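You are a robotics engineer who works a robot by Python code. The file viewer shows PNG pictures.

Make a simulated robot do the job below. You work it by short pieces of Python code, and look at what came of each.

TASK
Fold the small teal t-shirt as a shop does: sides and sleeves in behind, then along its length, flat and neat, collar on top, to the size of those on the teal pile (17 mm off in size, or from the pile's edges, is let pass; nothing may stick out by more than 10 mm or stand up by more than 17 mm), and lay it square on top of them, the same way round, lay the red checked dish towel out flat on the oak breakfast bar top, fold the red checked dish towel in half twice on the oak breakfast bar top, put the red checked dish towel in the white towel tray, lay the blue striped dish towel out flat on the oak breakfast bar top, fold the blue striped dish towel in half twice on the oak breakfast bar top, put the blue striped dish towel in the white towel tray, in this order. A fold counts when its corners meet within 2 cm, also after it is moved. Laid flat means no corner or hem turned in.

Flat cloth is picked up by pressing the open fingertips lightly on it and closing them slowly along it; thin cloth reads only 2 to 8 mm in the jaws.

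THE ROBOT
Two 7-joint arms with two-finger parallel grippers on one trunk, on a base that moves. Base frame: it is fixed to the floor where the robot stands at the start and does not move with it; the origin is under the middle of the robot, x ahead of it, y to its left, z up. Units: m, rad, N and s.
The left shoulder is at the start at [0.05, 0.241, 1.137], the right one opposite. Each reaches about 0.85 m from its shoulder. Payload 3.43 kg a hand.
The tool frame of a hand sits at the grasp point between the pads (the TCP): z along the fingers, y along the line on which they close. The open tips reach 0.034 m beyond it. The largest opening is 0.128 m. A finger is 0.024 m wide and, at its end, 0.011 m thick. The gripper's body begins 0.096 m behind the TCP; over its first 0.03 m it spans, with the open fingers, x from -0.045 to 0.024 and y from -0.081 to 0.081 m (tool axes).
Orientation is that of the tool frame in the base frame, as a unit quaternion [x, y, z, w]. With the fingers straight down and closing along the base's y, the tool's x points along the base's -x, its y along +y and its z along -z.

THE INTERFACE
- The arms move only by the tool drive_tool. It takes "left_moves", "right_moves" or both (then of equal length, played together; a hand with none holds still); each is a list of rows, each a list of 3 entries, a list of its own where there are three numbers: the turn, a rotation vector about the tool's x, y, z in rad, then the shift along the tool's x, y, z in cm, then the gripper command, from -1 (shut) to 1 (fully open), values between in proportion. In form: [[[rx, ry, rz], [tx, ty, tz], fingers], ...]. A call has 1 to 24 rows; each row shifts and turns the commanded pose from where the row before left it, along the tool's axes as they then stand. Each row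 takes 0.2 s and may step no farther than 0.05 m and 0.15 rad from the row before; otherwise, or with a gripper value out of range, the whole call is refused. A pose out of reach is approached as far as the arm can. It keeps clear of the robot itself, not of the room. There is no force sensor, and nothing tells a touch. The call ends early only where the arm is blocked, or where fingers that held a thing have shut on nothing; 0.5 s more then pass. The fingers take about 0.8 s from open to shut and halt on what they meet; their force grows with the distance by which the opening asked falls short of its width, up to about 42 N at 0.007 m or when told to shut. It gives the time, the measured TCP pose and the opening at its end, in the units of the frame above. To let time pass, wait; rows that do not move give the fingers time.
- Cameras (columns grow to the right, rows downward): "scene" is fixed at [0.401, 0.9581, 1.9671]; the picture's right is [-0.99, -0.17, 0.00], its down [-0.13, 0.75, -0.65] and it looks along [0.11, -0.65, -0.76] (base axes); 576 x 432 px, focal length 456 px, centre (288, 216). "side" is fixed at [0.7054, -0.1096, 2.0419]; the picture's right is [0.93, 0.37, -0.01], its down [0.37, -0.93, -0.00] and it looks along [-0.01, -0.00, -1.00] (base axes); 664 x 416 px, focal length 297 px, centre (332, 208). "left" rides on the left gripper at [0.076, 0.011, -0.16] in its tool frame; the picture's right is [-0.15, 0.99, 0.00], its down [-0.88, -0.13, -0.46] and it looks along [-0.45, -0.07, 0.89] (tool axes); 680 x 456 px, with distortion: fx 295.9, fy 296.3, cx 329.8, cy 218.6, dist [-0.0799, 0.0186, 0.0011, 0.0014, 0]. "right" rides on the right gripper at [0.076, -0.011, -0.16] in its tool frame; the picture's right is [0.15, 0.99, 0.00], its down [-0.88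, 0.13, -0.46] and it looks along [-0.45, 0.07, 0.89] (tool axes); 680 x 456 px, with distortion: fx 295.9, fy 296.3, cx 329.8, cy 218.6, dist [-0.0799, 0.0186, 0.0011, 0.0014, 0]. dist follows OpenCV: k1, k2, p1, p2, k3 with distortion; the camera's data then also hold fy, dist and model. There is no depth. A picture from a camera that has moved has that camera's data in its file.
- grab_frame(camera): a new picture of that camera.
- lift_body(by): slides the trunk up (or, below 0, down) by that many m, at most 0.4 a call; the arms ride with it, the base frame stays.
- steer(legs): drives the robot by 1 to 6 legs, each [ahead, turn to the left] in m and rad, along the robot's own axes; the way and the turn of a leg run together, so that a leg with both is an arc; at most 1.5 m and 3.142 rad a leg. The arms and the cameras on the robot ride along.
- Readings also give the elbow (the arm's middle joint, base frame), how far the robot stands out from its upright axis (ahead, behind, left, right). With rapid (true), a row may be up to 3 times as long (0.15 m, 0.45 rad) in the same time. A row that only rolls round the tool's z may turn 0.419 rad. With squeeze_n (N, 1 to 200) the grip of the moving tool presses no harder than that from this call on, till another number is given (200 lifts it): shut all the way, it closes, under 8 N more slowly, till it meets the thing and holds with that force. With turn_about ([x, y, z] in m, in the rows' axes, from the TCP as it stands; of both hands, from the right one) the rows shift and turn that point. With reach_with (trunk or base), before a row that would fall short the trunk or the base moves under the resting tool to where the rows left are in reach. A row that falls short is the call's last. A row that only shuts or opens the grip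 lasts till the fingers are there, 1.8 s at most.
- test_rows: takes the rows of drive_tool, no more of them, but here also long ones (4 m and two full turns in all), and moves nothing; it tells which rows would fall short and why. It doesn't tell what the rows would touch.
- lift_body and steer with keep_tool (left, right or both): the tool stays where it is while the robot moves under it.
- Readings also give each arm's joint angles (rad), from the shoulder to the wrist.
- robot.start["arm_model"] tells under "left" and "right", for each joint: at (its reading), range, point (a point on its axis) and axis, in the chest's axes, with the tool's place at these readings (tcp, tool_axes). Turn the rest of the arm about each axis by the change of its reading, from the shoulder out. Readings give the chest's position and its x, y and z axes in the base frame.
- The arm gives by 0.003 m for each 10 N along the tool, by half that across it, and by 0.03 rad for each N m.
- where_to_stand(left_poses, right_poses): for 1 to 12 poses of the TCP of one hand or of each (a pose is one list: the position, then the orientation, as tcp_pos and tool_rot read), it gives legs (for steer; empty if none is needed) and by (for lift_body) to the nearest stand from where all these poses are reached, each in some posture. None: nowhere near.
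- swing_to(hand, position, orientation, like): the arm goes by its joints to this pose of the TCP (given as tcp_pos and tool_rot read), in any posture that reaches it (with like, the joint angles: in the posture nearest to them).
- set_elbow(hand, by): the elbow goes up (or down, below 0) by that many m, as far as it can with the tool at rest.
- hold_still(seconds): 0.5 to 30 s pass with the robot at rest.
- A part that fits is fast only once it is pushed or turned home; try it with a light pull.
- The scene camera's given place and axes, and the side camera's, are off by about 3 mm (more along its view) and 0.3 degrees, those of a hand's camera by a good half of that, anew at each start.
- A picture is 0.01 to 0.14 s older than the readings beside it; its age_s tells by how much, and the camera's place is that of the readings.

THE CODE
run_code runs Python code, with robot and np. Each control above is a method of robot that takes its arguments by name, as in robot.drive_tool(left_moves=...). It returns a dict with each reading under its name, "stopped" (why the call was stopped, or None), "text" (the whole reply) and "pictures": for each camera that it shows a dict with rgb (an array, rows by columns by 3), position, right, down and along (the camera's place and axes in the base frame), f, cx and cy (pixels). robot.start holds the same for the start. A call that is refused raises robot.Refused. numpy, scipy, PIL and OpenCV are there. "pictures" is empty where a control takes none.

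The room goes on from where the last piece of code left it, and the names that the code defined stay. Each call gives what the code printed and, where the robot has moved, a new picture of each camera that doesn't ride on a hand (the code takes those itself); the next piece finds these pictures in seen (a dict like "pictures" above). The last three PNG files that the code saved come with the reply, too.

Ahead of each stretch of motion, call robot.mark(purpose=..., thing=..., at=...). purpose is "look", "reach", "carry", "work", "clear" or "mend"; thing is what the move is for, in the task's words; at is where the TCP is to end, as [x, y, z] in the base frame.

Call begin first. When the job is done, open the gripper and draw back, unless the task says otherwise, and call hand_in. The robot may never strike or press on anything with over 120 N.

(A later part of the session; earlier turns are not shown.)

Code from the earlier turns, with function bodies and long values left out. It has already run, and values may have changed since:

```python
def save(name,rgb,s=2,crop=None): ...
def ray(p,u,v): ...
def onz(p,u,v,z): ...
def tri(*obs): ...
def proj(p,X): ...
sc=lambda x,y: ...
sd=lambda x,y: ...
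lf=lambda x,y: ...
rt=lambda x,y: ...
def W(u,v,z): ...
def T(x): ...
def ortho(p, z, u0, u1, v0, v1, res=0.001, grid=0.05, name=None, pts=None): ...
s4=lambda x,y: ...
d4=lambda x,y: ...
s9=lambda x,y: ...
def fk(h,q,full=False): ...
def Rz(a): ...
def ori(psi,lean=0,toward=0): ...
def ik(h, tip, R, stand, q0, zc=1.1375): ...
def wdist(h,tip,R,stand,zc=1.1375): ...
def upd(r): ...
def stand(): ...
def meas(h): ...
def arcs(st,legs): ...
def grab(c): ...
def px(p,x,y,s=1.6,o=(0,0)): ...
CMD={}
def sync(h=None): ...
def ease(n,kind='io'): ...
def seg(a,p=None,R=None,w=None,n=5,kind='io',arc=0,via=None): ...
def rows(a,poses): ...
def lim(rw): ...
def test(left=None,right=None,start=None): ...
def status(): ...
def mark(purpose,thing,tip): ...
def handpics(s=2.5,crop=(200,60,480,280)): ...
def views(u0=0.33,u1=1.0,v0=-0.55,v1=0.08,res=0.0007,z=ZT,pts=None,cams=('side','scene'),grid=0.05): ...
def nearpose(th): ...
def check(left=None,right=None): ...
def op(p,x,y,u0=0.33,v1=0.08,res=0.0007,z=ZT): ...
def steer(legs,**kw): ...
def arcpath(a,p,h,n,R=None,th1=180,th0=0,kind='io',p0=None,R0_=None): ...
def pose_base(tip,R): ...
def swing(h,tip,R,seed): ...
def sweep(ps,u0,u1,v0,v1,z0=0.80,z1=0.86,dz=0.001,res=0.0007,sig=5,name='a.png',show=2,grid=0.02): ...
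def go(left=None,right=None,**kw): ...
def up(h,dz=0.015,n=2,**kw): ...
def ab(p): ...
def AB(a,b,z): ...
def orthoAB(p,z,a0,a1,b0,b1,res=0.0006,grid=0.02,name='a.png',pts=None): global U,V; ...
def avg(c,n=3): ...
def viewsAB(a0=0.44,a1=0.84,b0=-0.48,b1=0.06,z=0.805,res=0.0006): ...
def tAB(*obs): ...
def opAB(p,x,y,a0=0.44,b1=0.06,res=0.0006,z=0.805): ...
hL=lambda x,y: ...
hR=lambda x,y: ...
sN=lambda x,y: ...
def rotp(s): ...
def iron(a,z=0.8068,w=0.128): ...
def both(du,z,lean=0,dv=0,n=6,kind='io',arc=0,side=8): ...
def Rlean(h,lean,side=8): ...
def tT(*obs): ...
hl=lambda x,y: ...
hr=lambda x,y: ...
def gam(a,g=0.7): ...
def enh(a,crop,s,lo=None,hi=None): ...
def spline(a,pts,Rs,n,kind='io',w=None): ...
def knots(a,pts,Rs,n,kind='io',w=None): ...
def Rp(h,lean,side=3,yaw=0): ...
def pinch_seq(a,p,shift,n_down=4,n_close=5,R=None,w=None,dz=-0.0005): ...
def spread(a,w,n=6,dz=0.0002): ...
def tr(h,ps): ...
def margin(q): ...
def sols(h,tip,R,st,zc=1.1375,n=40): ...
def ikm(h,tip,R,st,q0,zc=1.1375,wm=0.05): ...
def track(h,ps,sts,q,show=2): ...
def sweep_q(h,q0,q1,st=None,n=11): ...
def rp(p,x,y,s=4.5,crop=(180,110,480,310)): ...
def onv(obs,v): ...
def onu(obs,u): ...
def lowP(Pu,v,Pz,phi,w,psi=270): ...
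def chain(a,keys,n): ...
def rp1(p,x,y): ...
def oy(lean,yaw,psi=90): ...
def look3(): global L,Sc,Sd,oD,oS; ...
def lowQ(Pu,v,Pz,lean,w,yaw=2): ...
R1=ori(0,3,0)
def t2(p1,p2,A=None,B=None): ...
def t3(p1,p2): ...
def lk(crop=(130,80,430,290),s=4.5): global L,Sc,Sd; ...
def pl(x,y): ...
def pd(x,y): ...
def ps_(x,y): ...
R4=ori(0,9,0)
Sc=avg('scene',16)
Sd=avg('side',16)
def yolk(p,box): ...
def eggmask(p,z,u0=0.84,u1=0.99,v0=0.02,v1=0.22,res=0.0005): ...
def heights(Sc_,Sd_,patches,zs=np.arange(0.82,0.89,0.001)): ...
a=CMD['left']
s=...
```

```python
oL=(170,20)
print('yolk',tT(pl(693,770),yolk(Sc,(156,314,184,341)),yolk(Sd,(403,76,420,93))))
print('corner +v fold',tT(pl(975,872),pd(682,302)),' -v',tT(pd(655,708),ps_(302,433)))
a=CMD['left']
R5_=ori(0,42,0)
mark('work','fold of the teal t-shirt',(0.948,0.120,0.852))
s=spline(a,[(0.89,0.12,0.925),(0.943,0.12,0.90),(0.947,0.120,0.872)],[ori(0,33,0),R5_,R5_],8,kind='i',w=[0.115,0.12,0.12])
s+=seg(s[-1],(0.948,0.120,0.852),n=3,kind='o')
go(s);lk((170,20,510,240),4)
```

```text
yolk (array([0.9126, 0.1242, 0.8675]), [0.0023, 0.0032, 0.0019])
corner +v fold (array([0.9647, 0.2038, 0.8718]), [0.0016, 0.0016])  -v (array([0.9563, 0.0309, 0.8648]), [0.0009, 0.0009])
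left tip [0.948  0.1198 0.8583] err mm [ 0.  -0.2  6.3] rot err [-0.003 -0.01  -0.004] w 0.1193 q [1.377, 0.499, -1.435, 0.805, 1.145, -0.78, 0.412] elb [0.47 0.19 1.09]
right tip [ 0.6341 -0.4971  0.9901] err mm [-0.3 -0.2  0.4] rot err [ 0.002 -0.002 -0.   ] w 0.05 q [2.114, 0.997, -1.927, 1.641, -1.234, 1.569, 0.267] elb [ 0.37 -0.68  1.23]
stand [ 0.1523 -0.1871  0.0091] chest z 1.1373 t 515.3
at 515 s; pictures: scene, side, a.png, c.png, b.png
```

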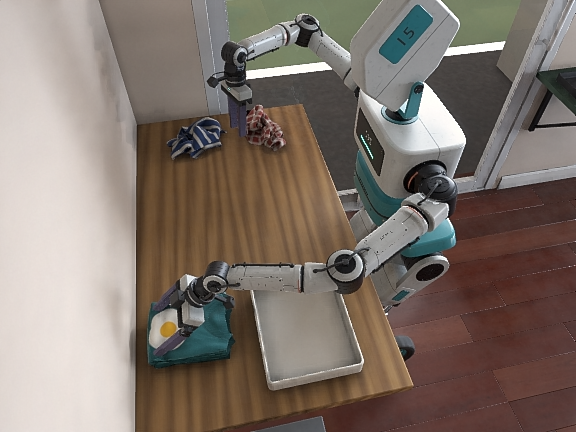

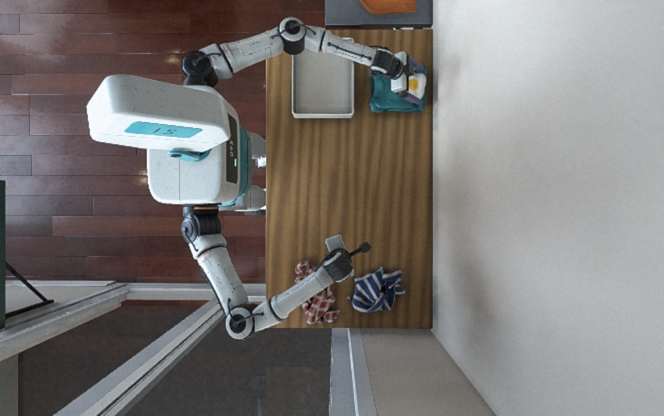

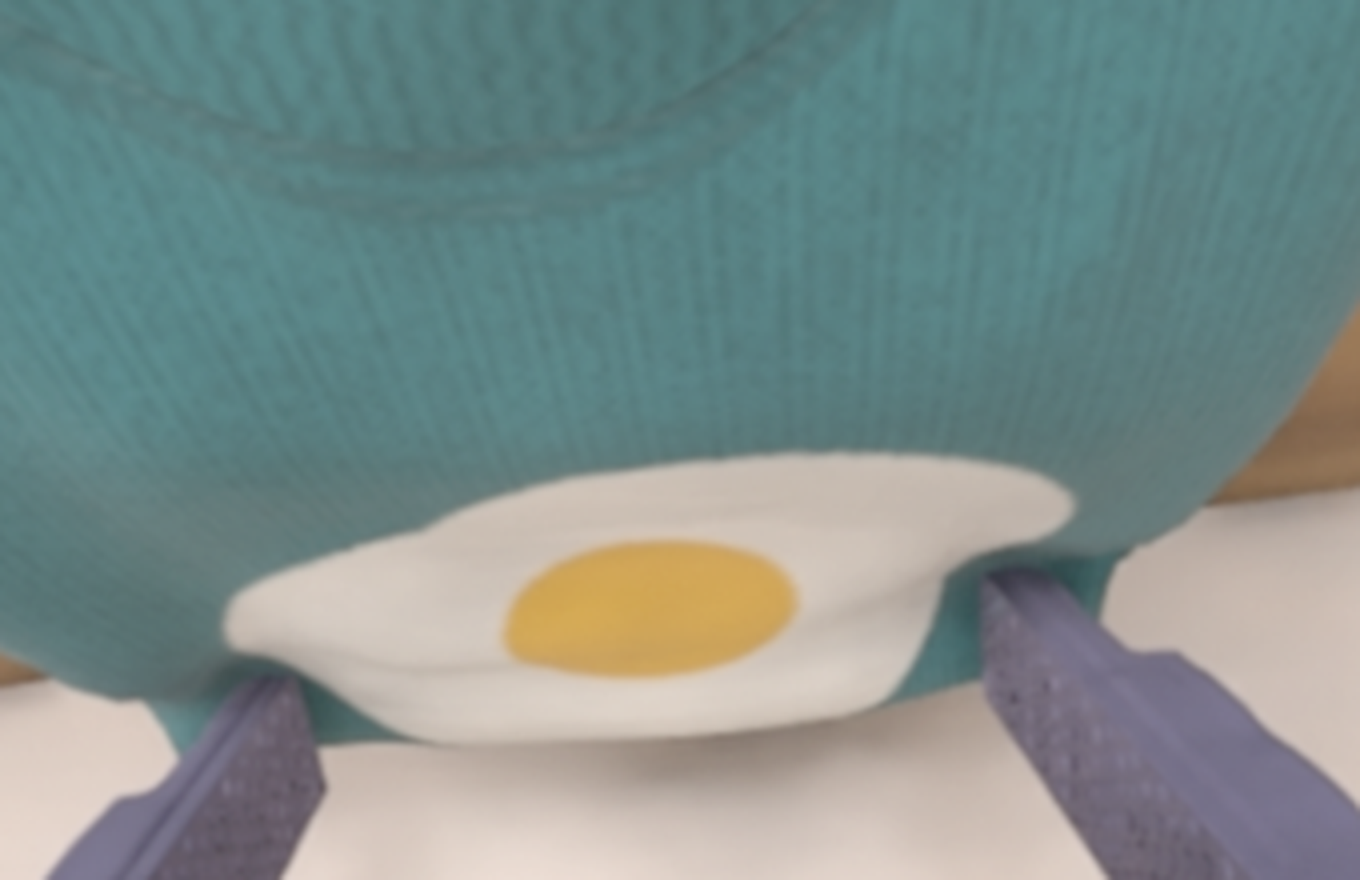

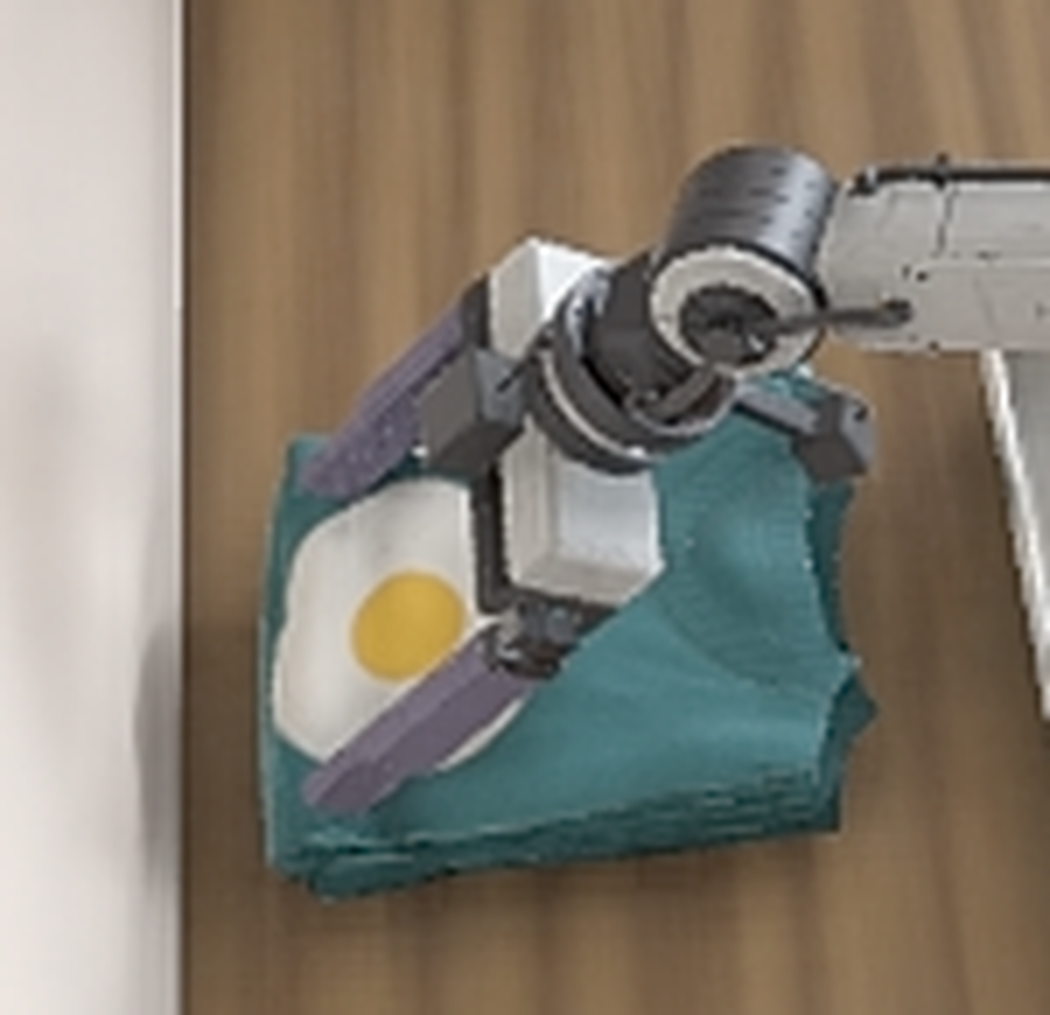

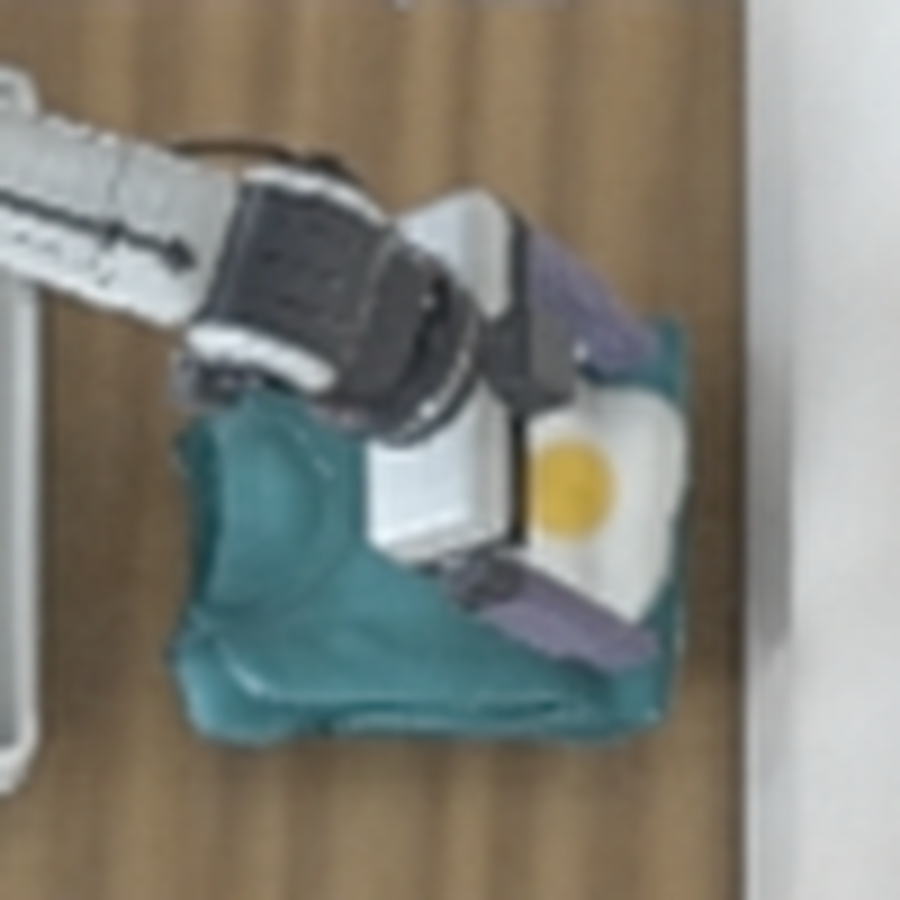

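```python
a=CMD['left']
s=seg(a,(0.949,0.120,0.888),n=3)
s+=seg(s[-1],(0.956,0.120,0.890),w=0.062,n=3,kind='l')
go(s)
Sc=avg('scene');Sd=avg('side');save('b.png',gam(Sc['rgb']),7,(110,240,260,385))
s=seg(CMD['left'],(0.957,0.120,0.851),n=4)
go(s)
L=avg('left',2);Sc=avg('scene');save('c.png',gam(Sc['rgb']),7,(110,240,260,385));save('a.png',gam(L['rgb']),4,(170,20,510,240))
```

```text
left tip [0.9556 0.1205 0.8919] err mm [-0.4  0.5  1.9] rot err [-0.002 -0.002 -0.002] w 0.0617 q [1.445, 0.475, -1.443, 0.756, 1.208, -0.833, 0.36] elb [0.48 0.18 1.1 ]
right tip [ 0.6346 -0.4969  0.9899] err mm [ 0.2 -0.1  0.2] rot err [0. 0. 0.] w 0.05 q [2.112, 0.998, -1.927, 1.642, -1.236, 1.567, 0.267] elb [ 0.37 -0.68  1.23]
stand [ 0.1523 -0.1871  0.0091] chest z 1.1381 t 516.8
left tip [0.9572 0.1196 0.8584] err mm [ 0.2 -0.4  7.4] rot err [-0.002 -0.011 -0.002] w 0.0617 q [1.384, 0.449, -1.435, 0.705, 1.189, -0.763, 0.349] elb [0.48 0.17 1.09]
right tip [ 0.634  -0.4971  0.9904] err mm [-0.4 -0.3  0.7] rot err [ 0.002 -0.002 -0.   ] w 0.05 q [2.112, 0.998, -1.927, 1.642, -1.236, 1.566, 0.267] elb [ 0.37 -0.68  1.23]
stand [ 0.1523 -0.1872  0.0091] chest z 1.1383 t 518.0
at 518 s; pictures: scene, side, b.png, c.png, a.png
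```

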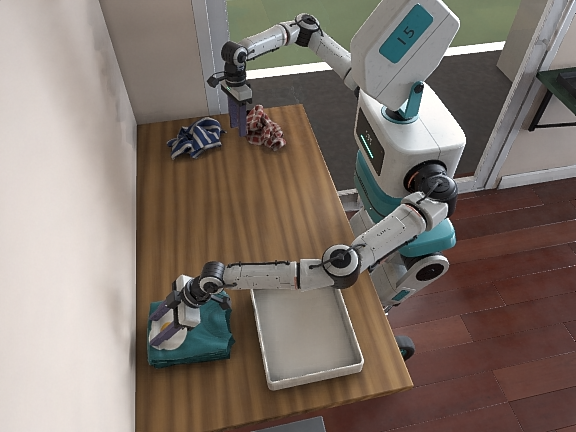

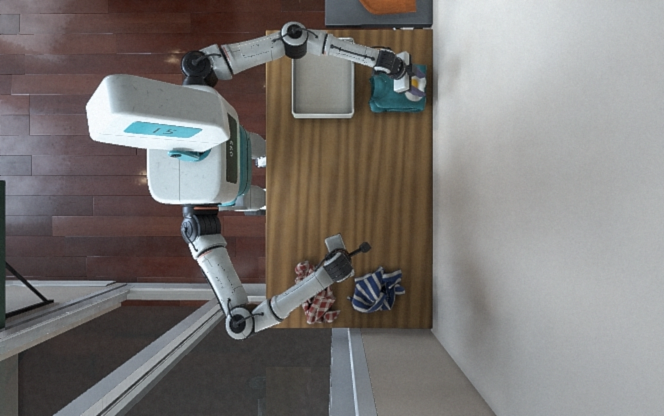

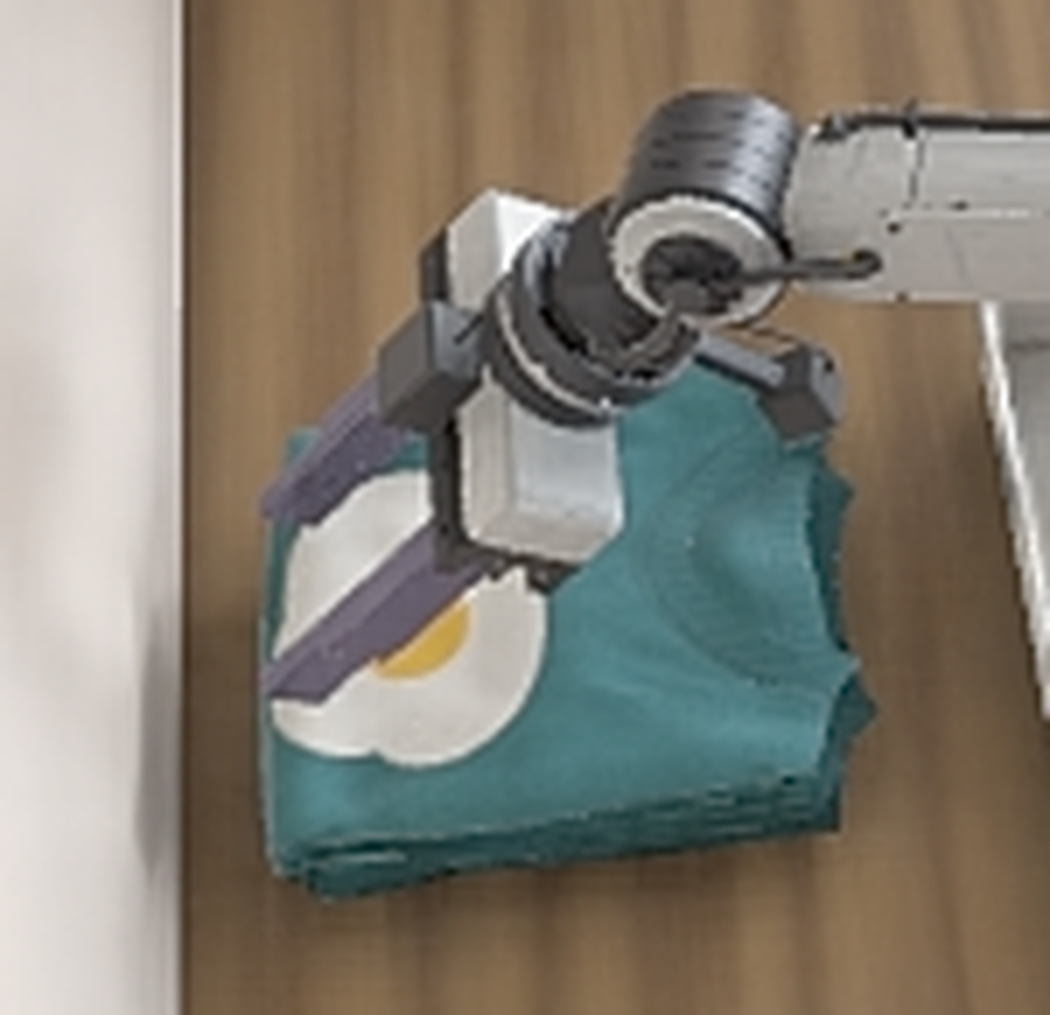

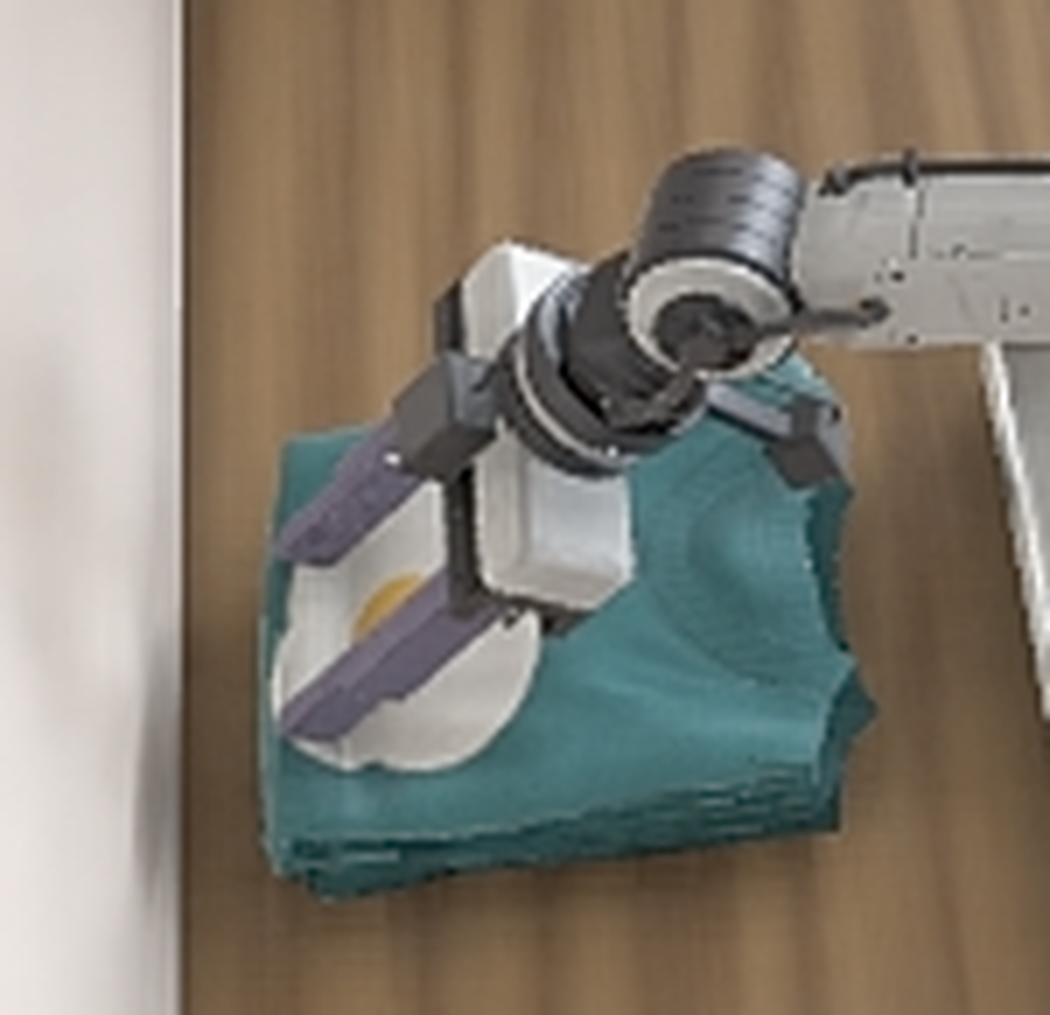

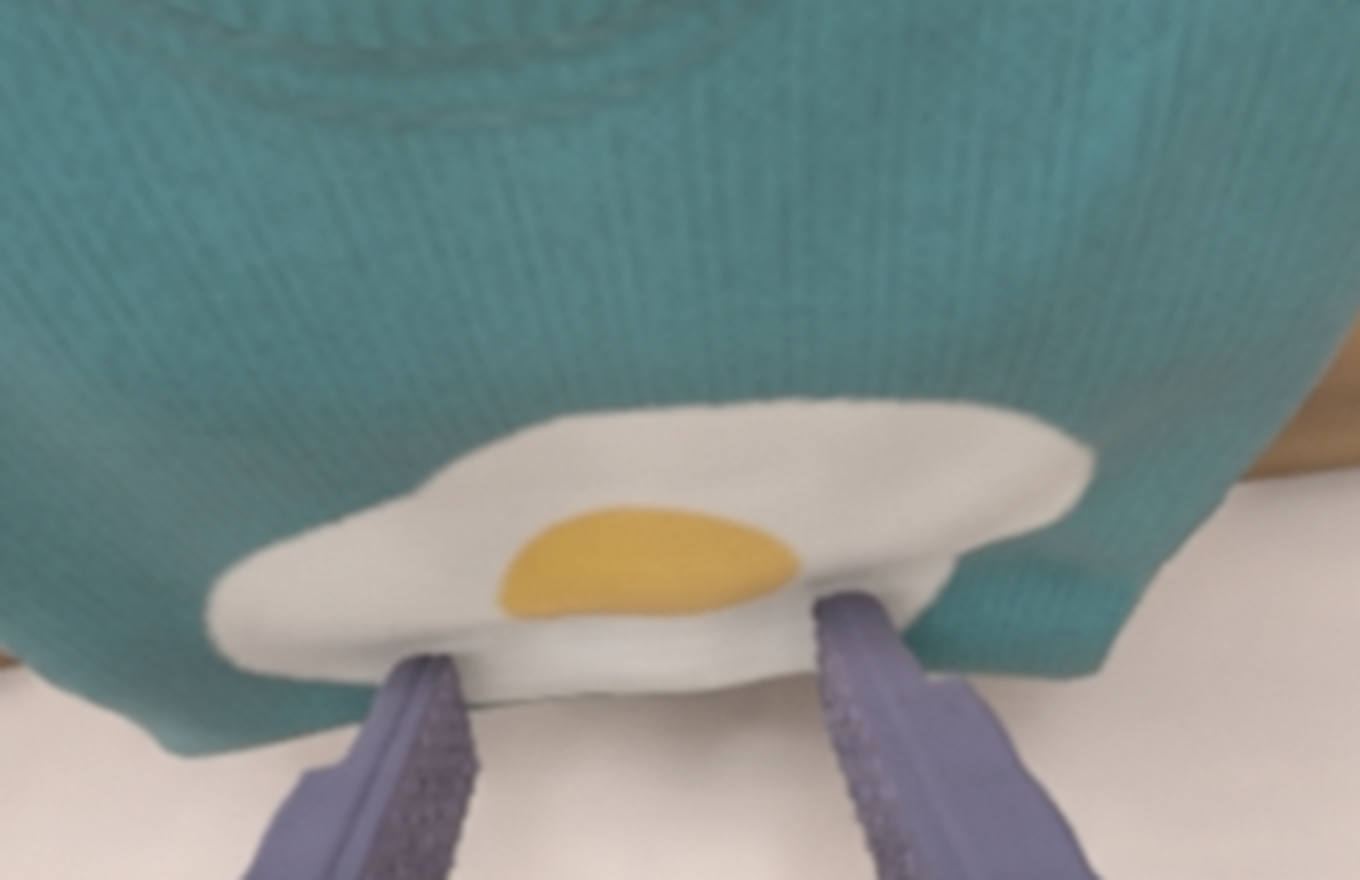

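```python
a=CMD['left']
mark('clear','teal t-shirt',(0.80,0.115,0.95))
s=spline(a,[(0.954,0.12,0.88),(0.91,0.119,0.925),(0.80,0.115,0.95)],[R5_,ori(0,37,0),ori(0,20,0)],9,w=[0.062,0.08,0.125])
go(s);lk((170,20,510,260),4)
ortho(dict(L,rgb=gam(L['rgb'])),0.86,0.70,1.02,-0.03,0.26,0.0003,0.02,name='d.png')
```

```text
left tip [0.7998 0.116  0.9514] err mm [-0.2  1.   1.4] rot err [-0.003 -0.003  0.001] w 0.1246 q [1.614, 0.73, -1.431, 1.264, 1.377, -1.433, 0.525] elb [0.44 0.25 1.15]
right tip [ 0.6346 -0.4969  0.9896] err mm [ 0.2 -0.1 -0.1] rot err [0. 0. 0.] w 0.05 q [2.107, 1.0, -1.929, 1.646, -1.237, 1.56, 0.267] elb [ 0.37 -0.68  1.23]
stand [ 0.1523 -0.1871  0.0091] chest z 1.1409 t 520.2
at 520 s; pictures: scene, side, c.png, b.png, d.png
```

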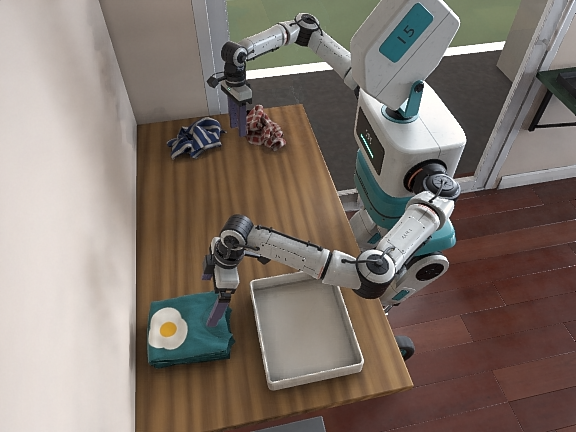

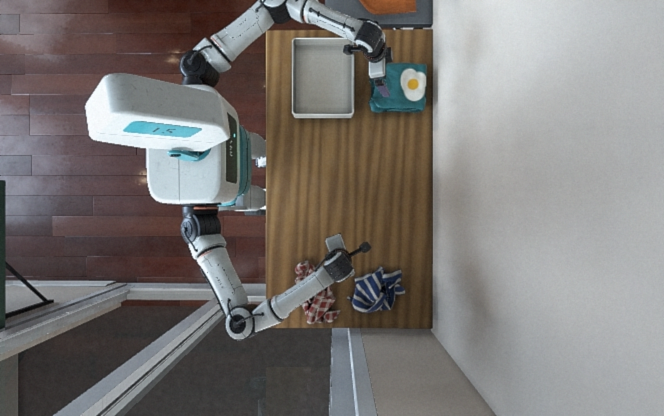

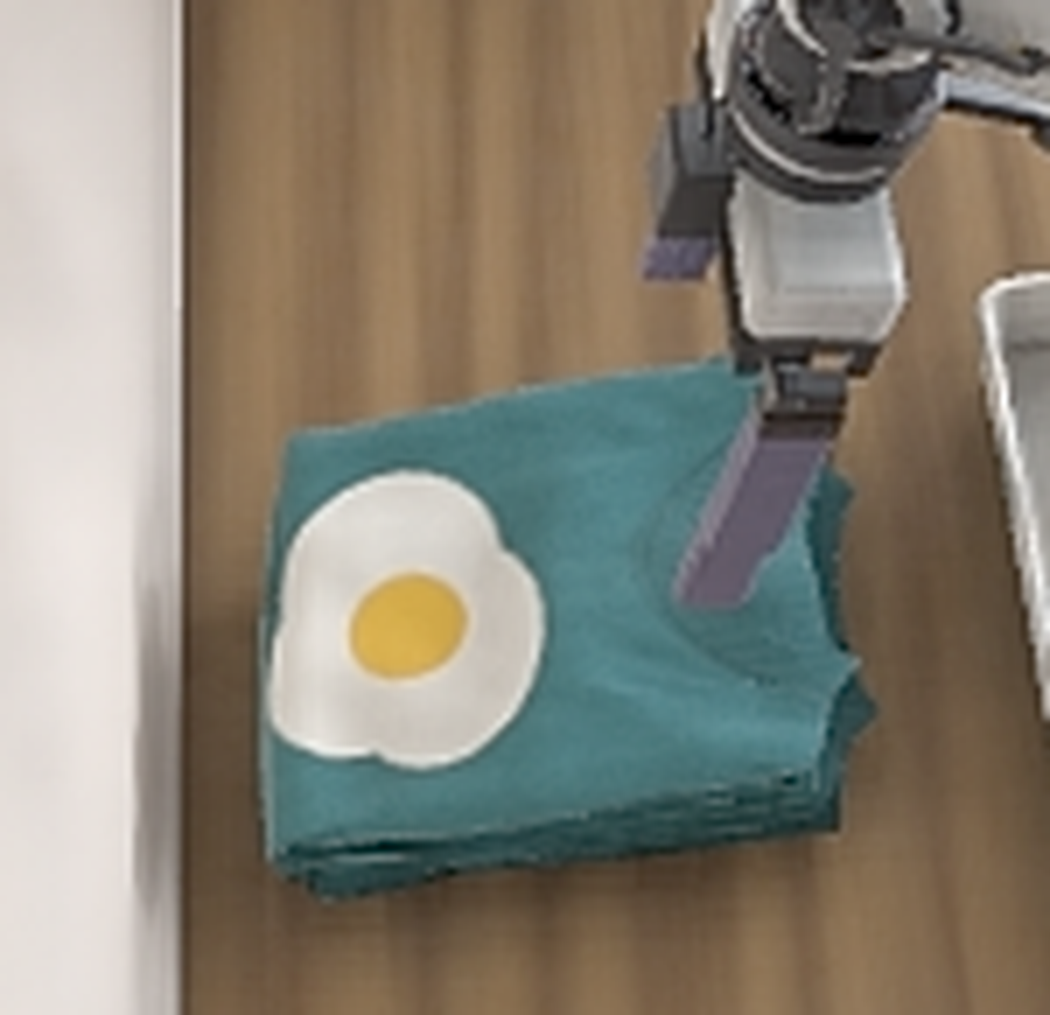

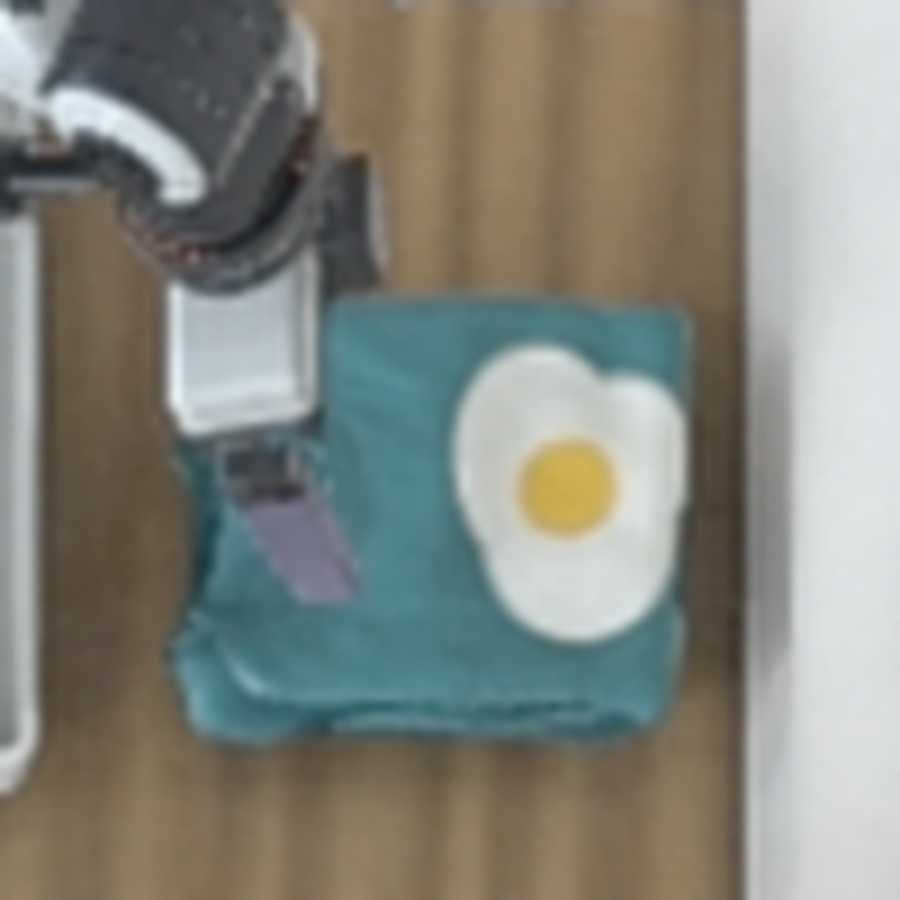

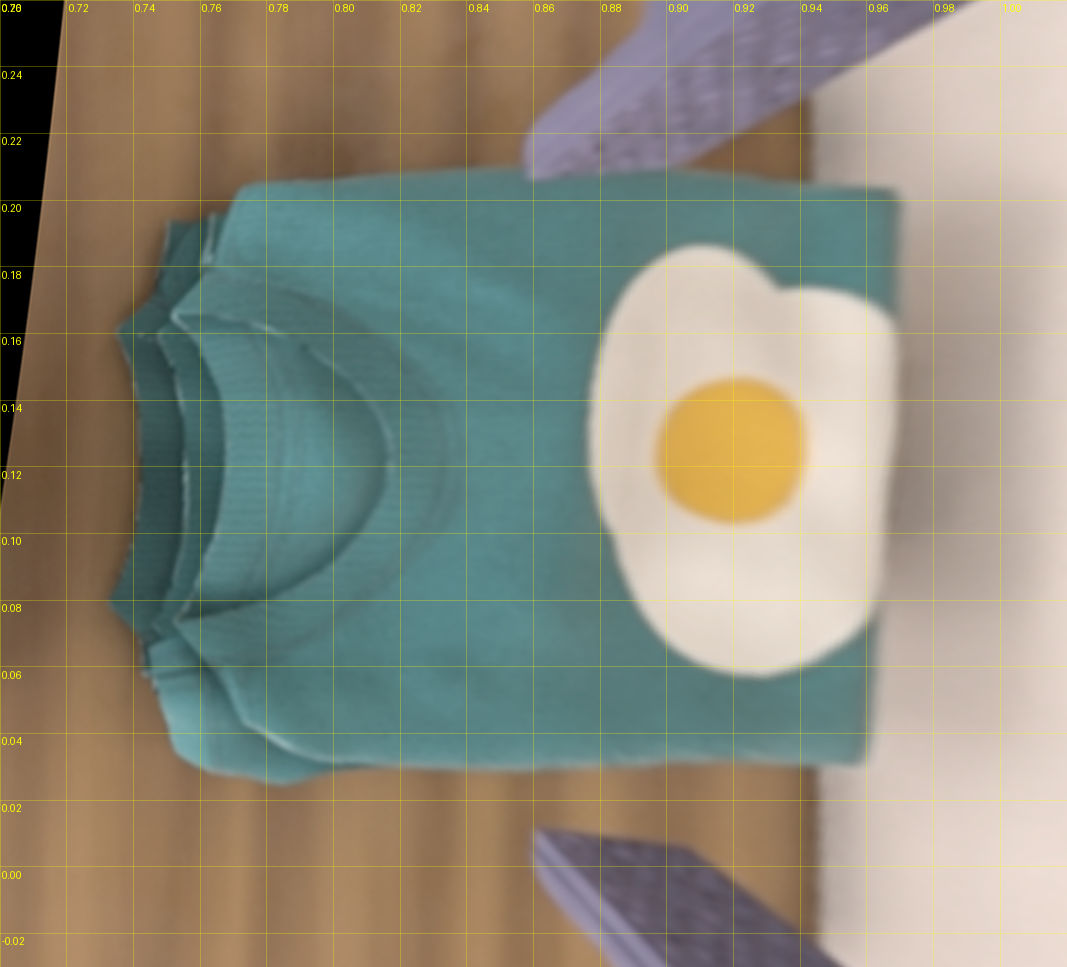

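```python
Sc=avg('scene',10);Sd=avg('side',10)
print('yolk',tT(yolk(Sc,(154,316,182,343)),yolk(Sd,(404,76,421,93))))
print('now',heights(Sc,Sd,[(0.905,0.185,0.018),(0.945,0.172,0.015),(0.925,0.06,0.018),(0.89,0.085,0.015)]))
save('a.png',gam(L['rgb']),4,(170,20,510,260))
save('b.png',gam(L['rgb']),10,(195,70,305,170))
```

```text
yolk (array([0.9181, 0.126 , 0.8685]), [0.0017, 0.0017])
now [(0.905, 0.185, np.float64(0.873)), (0.945, 0.172, np.float64(0.869)), (0.925, 0.06, np.float64(0.869)), (0.89, 0.085, np.float64(0.865))]
at 520 s; pictures: a.png, b.png
```

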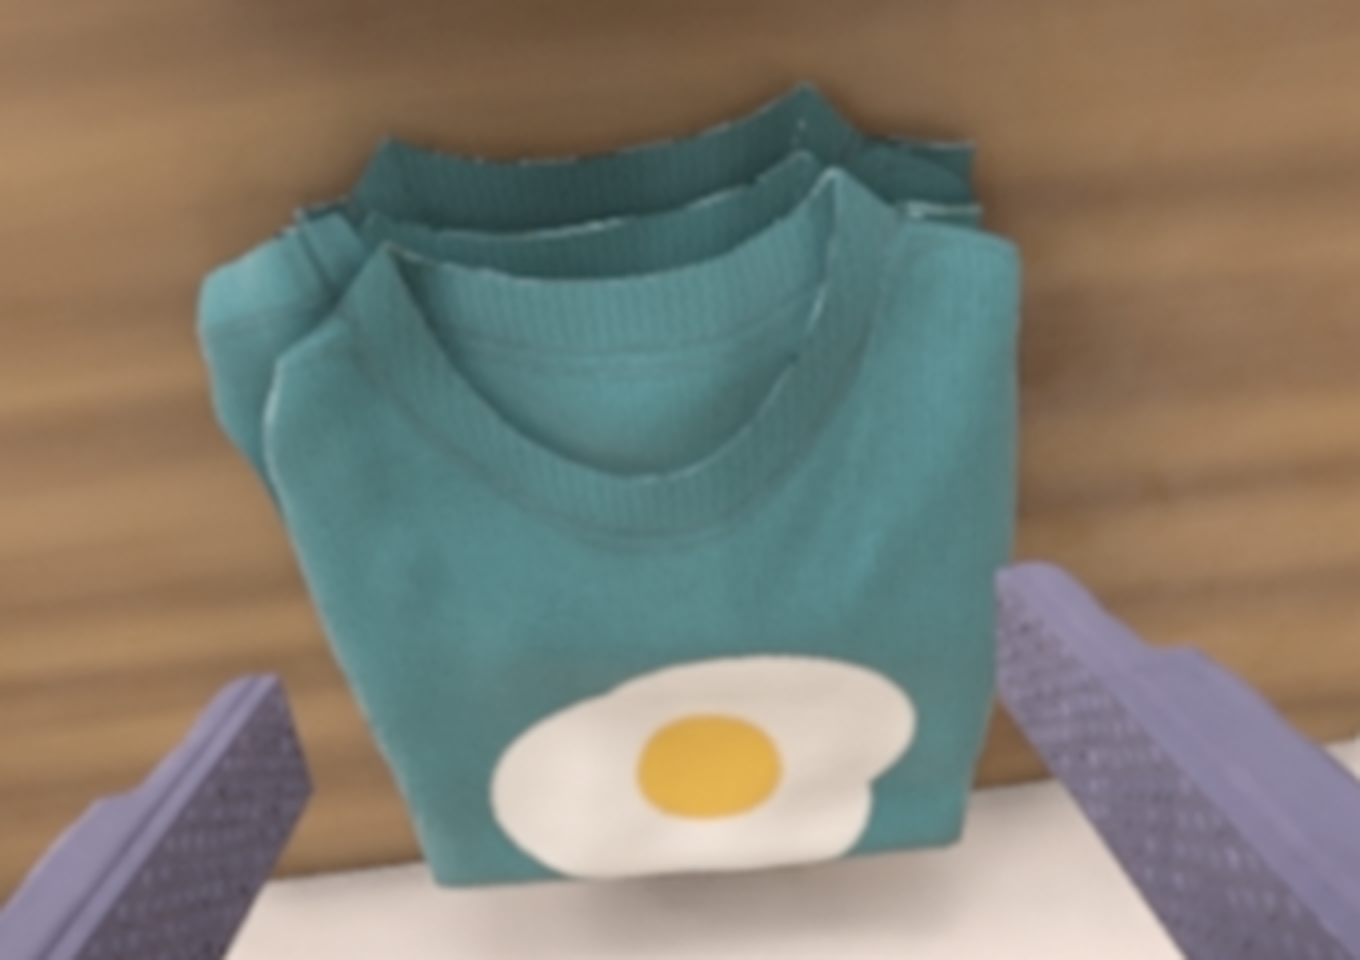

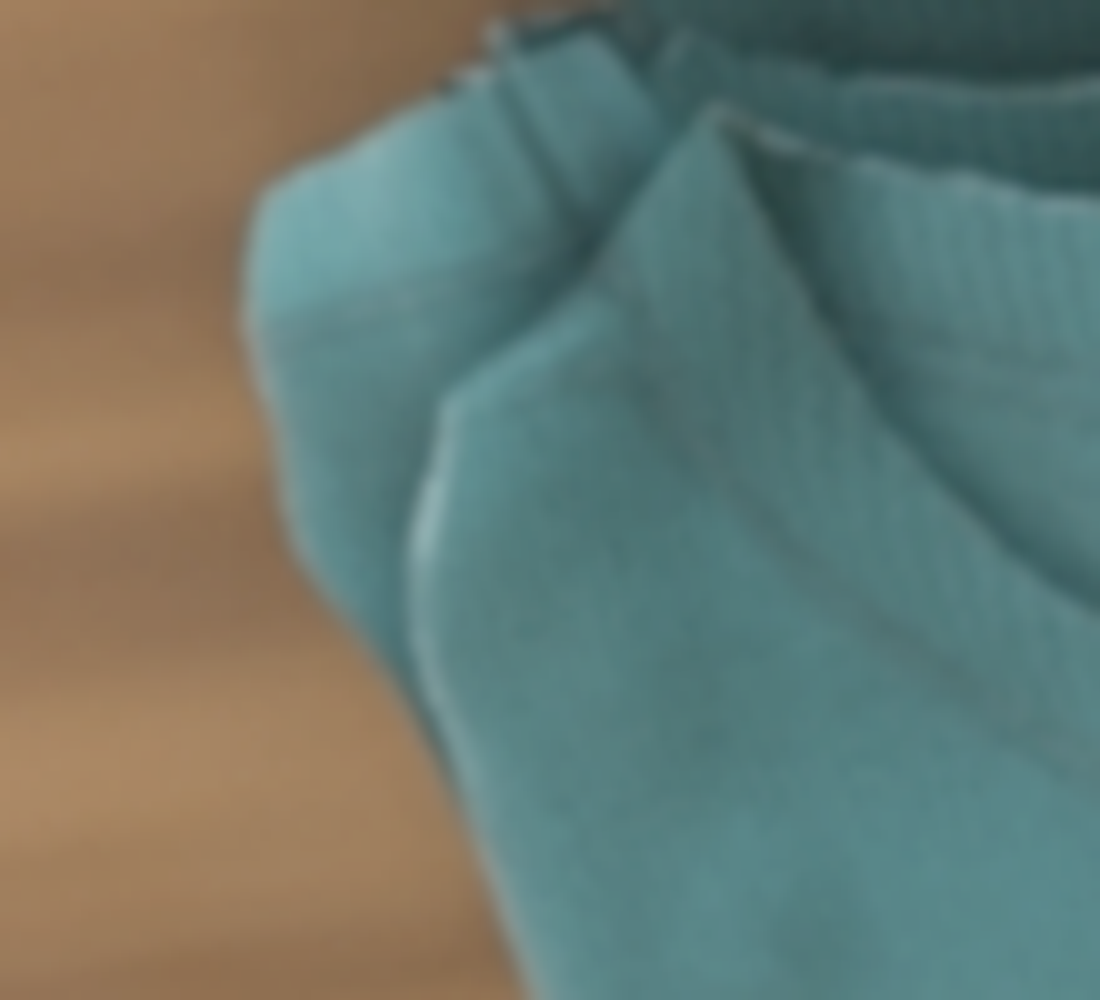

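```python
oL=(170,20)
save('b.png',gam(Sd['rgb']),18,(362,88,412,120))
print('shoulder corner',tT(pl(278,362),pd(240,682)))
print('shoulder edge',tT(pl(267,430),pd(265,697)))
print('hem bulge',tT(pl(217,420),pd(270,745)))
print('hem corner',tT(pl(205,280),pd(195,728)))
print('flap',tT(pl(340,213),pd(180,645)))
print('collar tip',tT(pl(388,243),pd(200,620)))
```

```text
shoulder corner (array([0.7734, 0.0438, 0.8616]), [0.0007, 0.0007])
shoulder edge (array([0.7853, 0.0366, 0.8655]), [0.0009, 0.0009])
hem bulge (array([0.7892, 0.0202, 0.85  ]), [0.0003, 0.0003])
hem corner (array([0.7569, 0.0291, 0.8471]), [0.0009, 0.0009])
flap (array([0.7483, 0.0641, 0.8509]), [0.0006, 0.0006])
collar tip (array([0.7558, 0.0734, 0.8545]), [0.0016, 0.0016])
at 520 s; pictures: b.png
```

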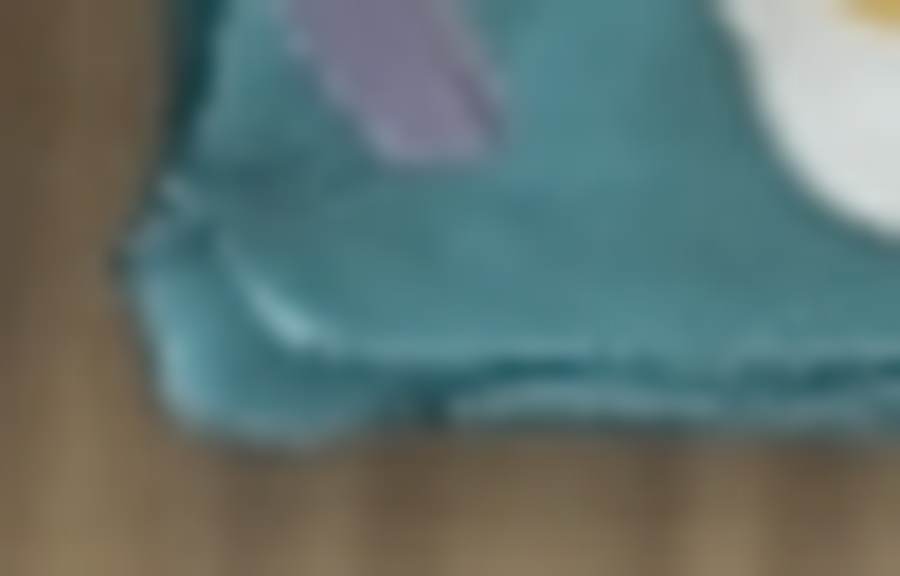

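```python
a=CMD['left']
mark('work','shoulder of the teal t-shirt',(0.783,0.038,0.853))
s=spline(a,[(0.793,0.065,0.90),(0.791,0.053,0.866)],[ori(0,8,0),R1],7,kind='i',w=[0.02,0.0])
s+=seg(s[-1],(0.790,0.052,0.8525),n=2,kind='o')
go(s)
s=seg(CMD['left'],(0.783,0.038,0.8525),n=4)
go(s);lk((200,60,540,280),4)
```

```text
left tip [0.7897 0.0521 0.8541] err mm [-0.3  0.1  1.6] rot err [-0.002 -0.     0.004] w 0.0 q [1.496, 0.38, -1.452, 0.803, 1.438, -1.538, 0.41] elb [0.49 0.15 1.12]
right tip [ 0.6346 -0.4969  0.9899] err mm [ 0.3 -0.   0.2] rot err [ 0.002 -0.002 -0.   ] w 0.05 q [2.108, 1.0, -1.929, 1.646, -1.237, 1.56, 0.267] elb [ 0.37 -0.68  1.23]
stand [ 0.1523 -0.1872  0.0091] chest z 1.1409 t 522.2
left tip [0.7831 0.0381 0.8547] err mm [0.1 0.1 2.2] rot err [-0.002 -0.002  0.002] w 0.0 q [1.491, 0.387, -1.449, 0.867, 1.433, -1.543, 0.466] elb [0.49 0.16 1.12]
right tip [ 0.6345 -0.497   0.99  ] err mm [ 0.1 -0.2  0.3] rot err [0. 0. 0.] w 0.05 q [2.108, 1.0, -1.929, 1.646, -1.237, 1.56, 0.267] elb [ 0.37 -0.68  1.23]
stand [ 0.1523 -0.1871  0.0091] chest z 1.1409 t 523.5
at 524 s; pictures: scene, side, a.png, c.png, b.png
```

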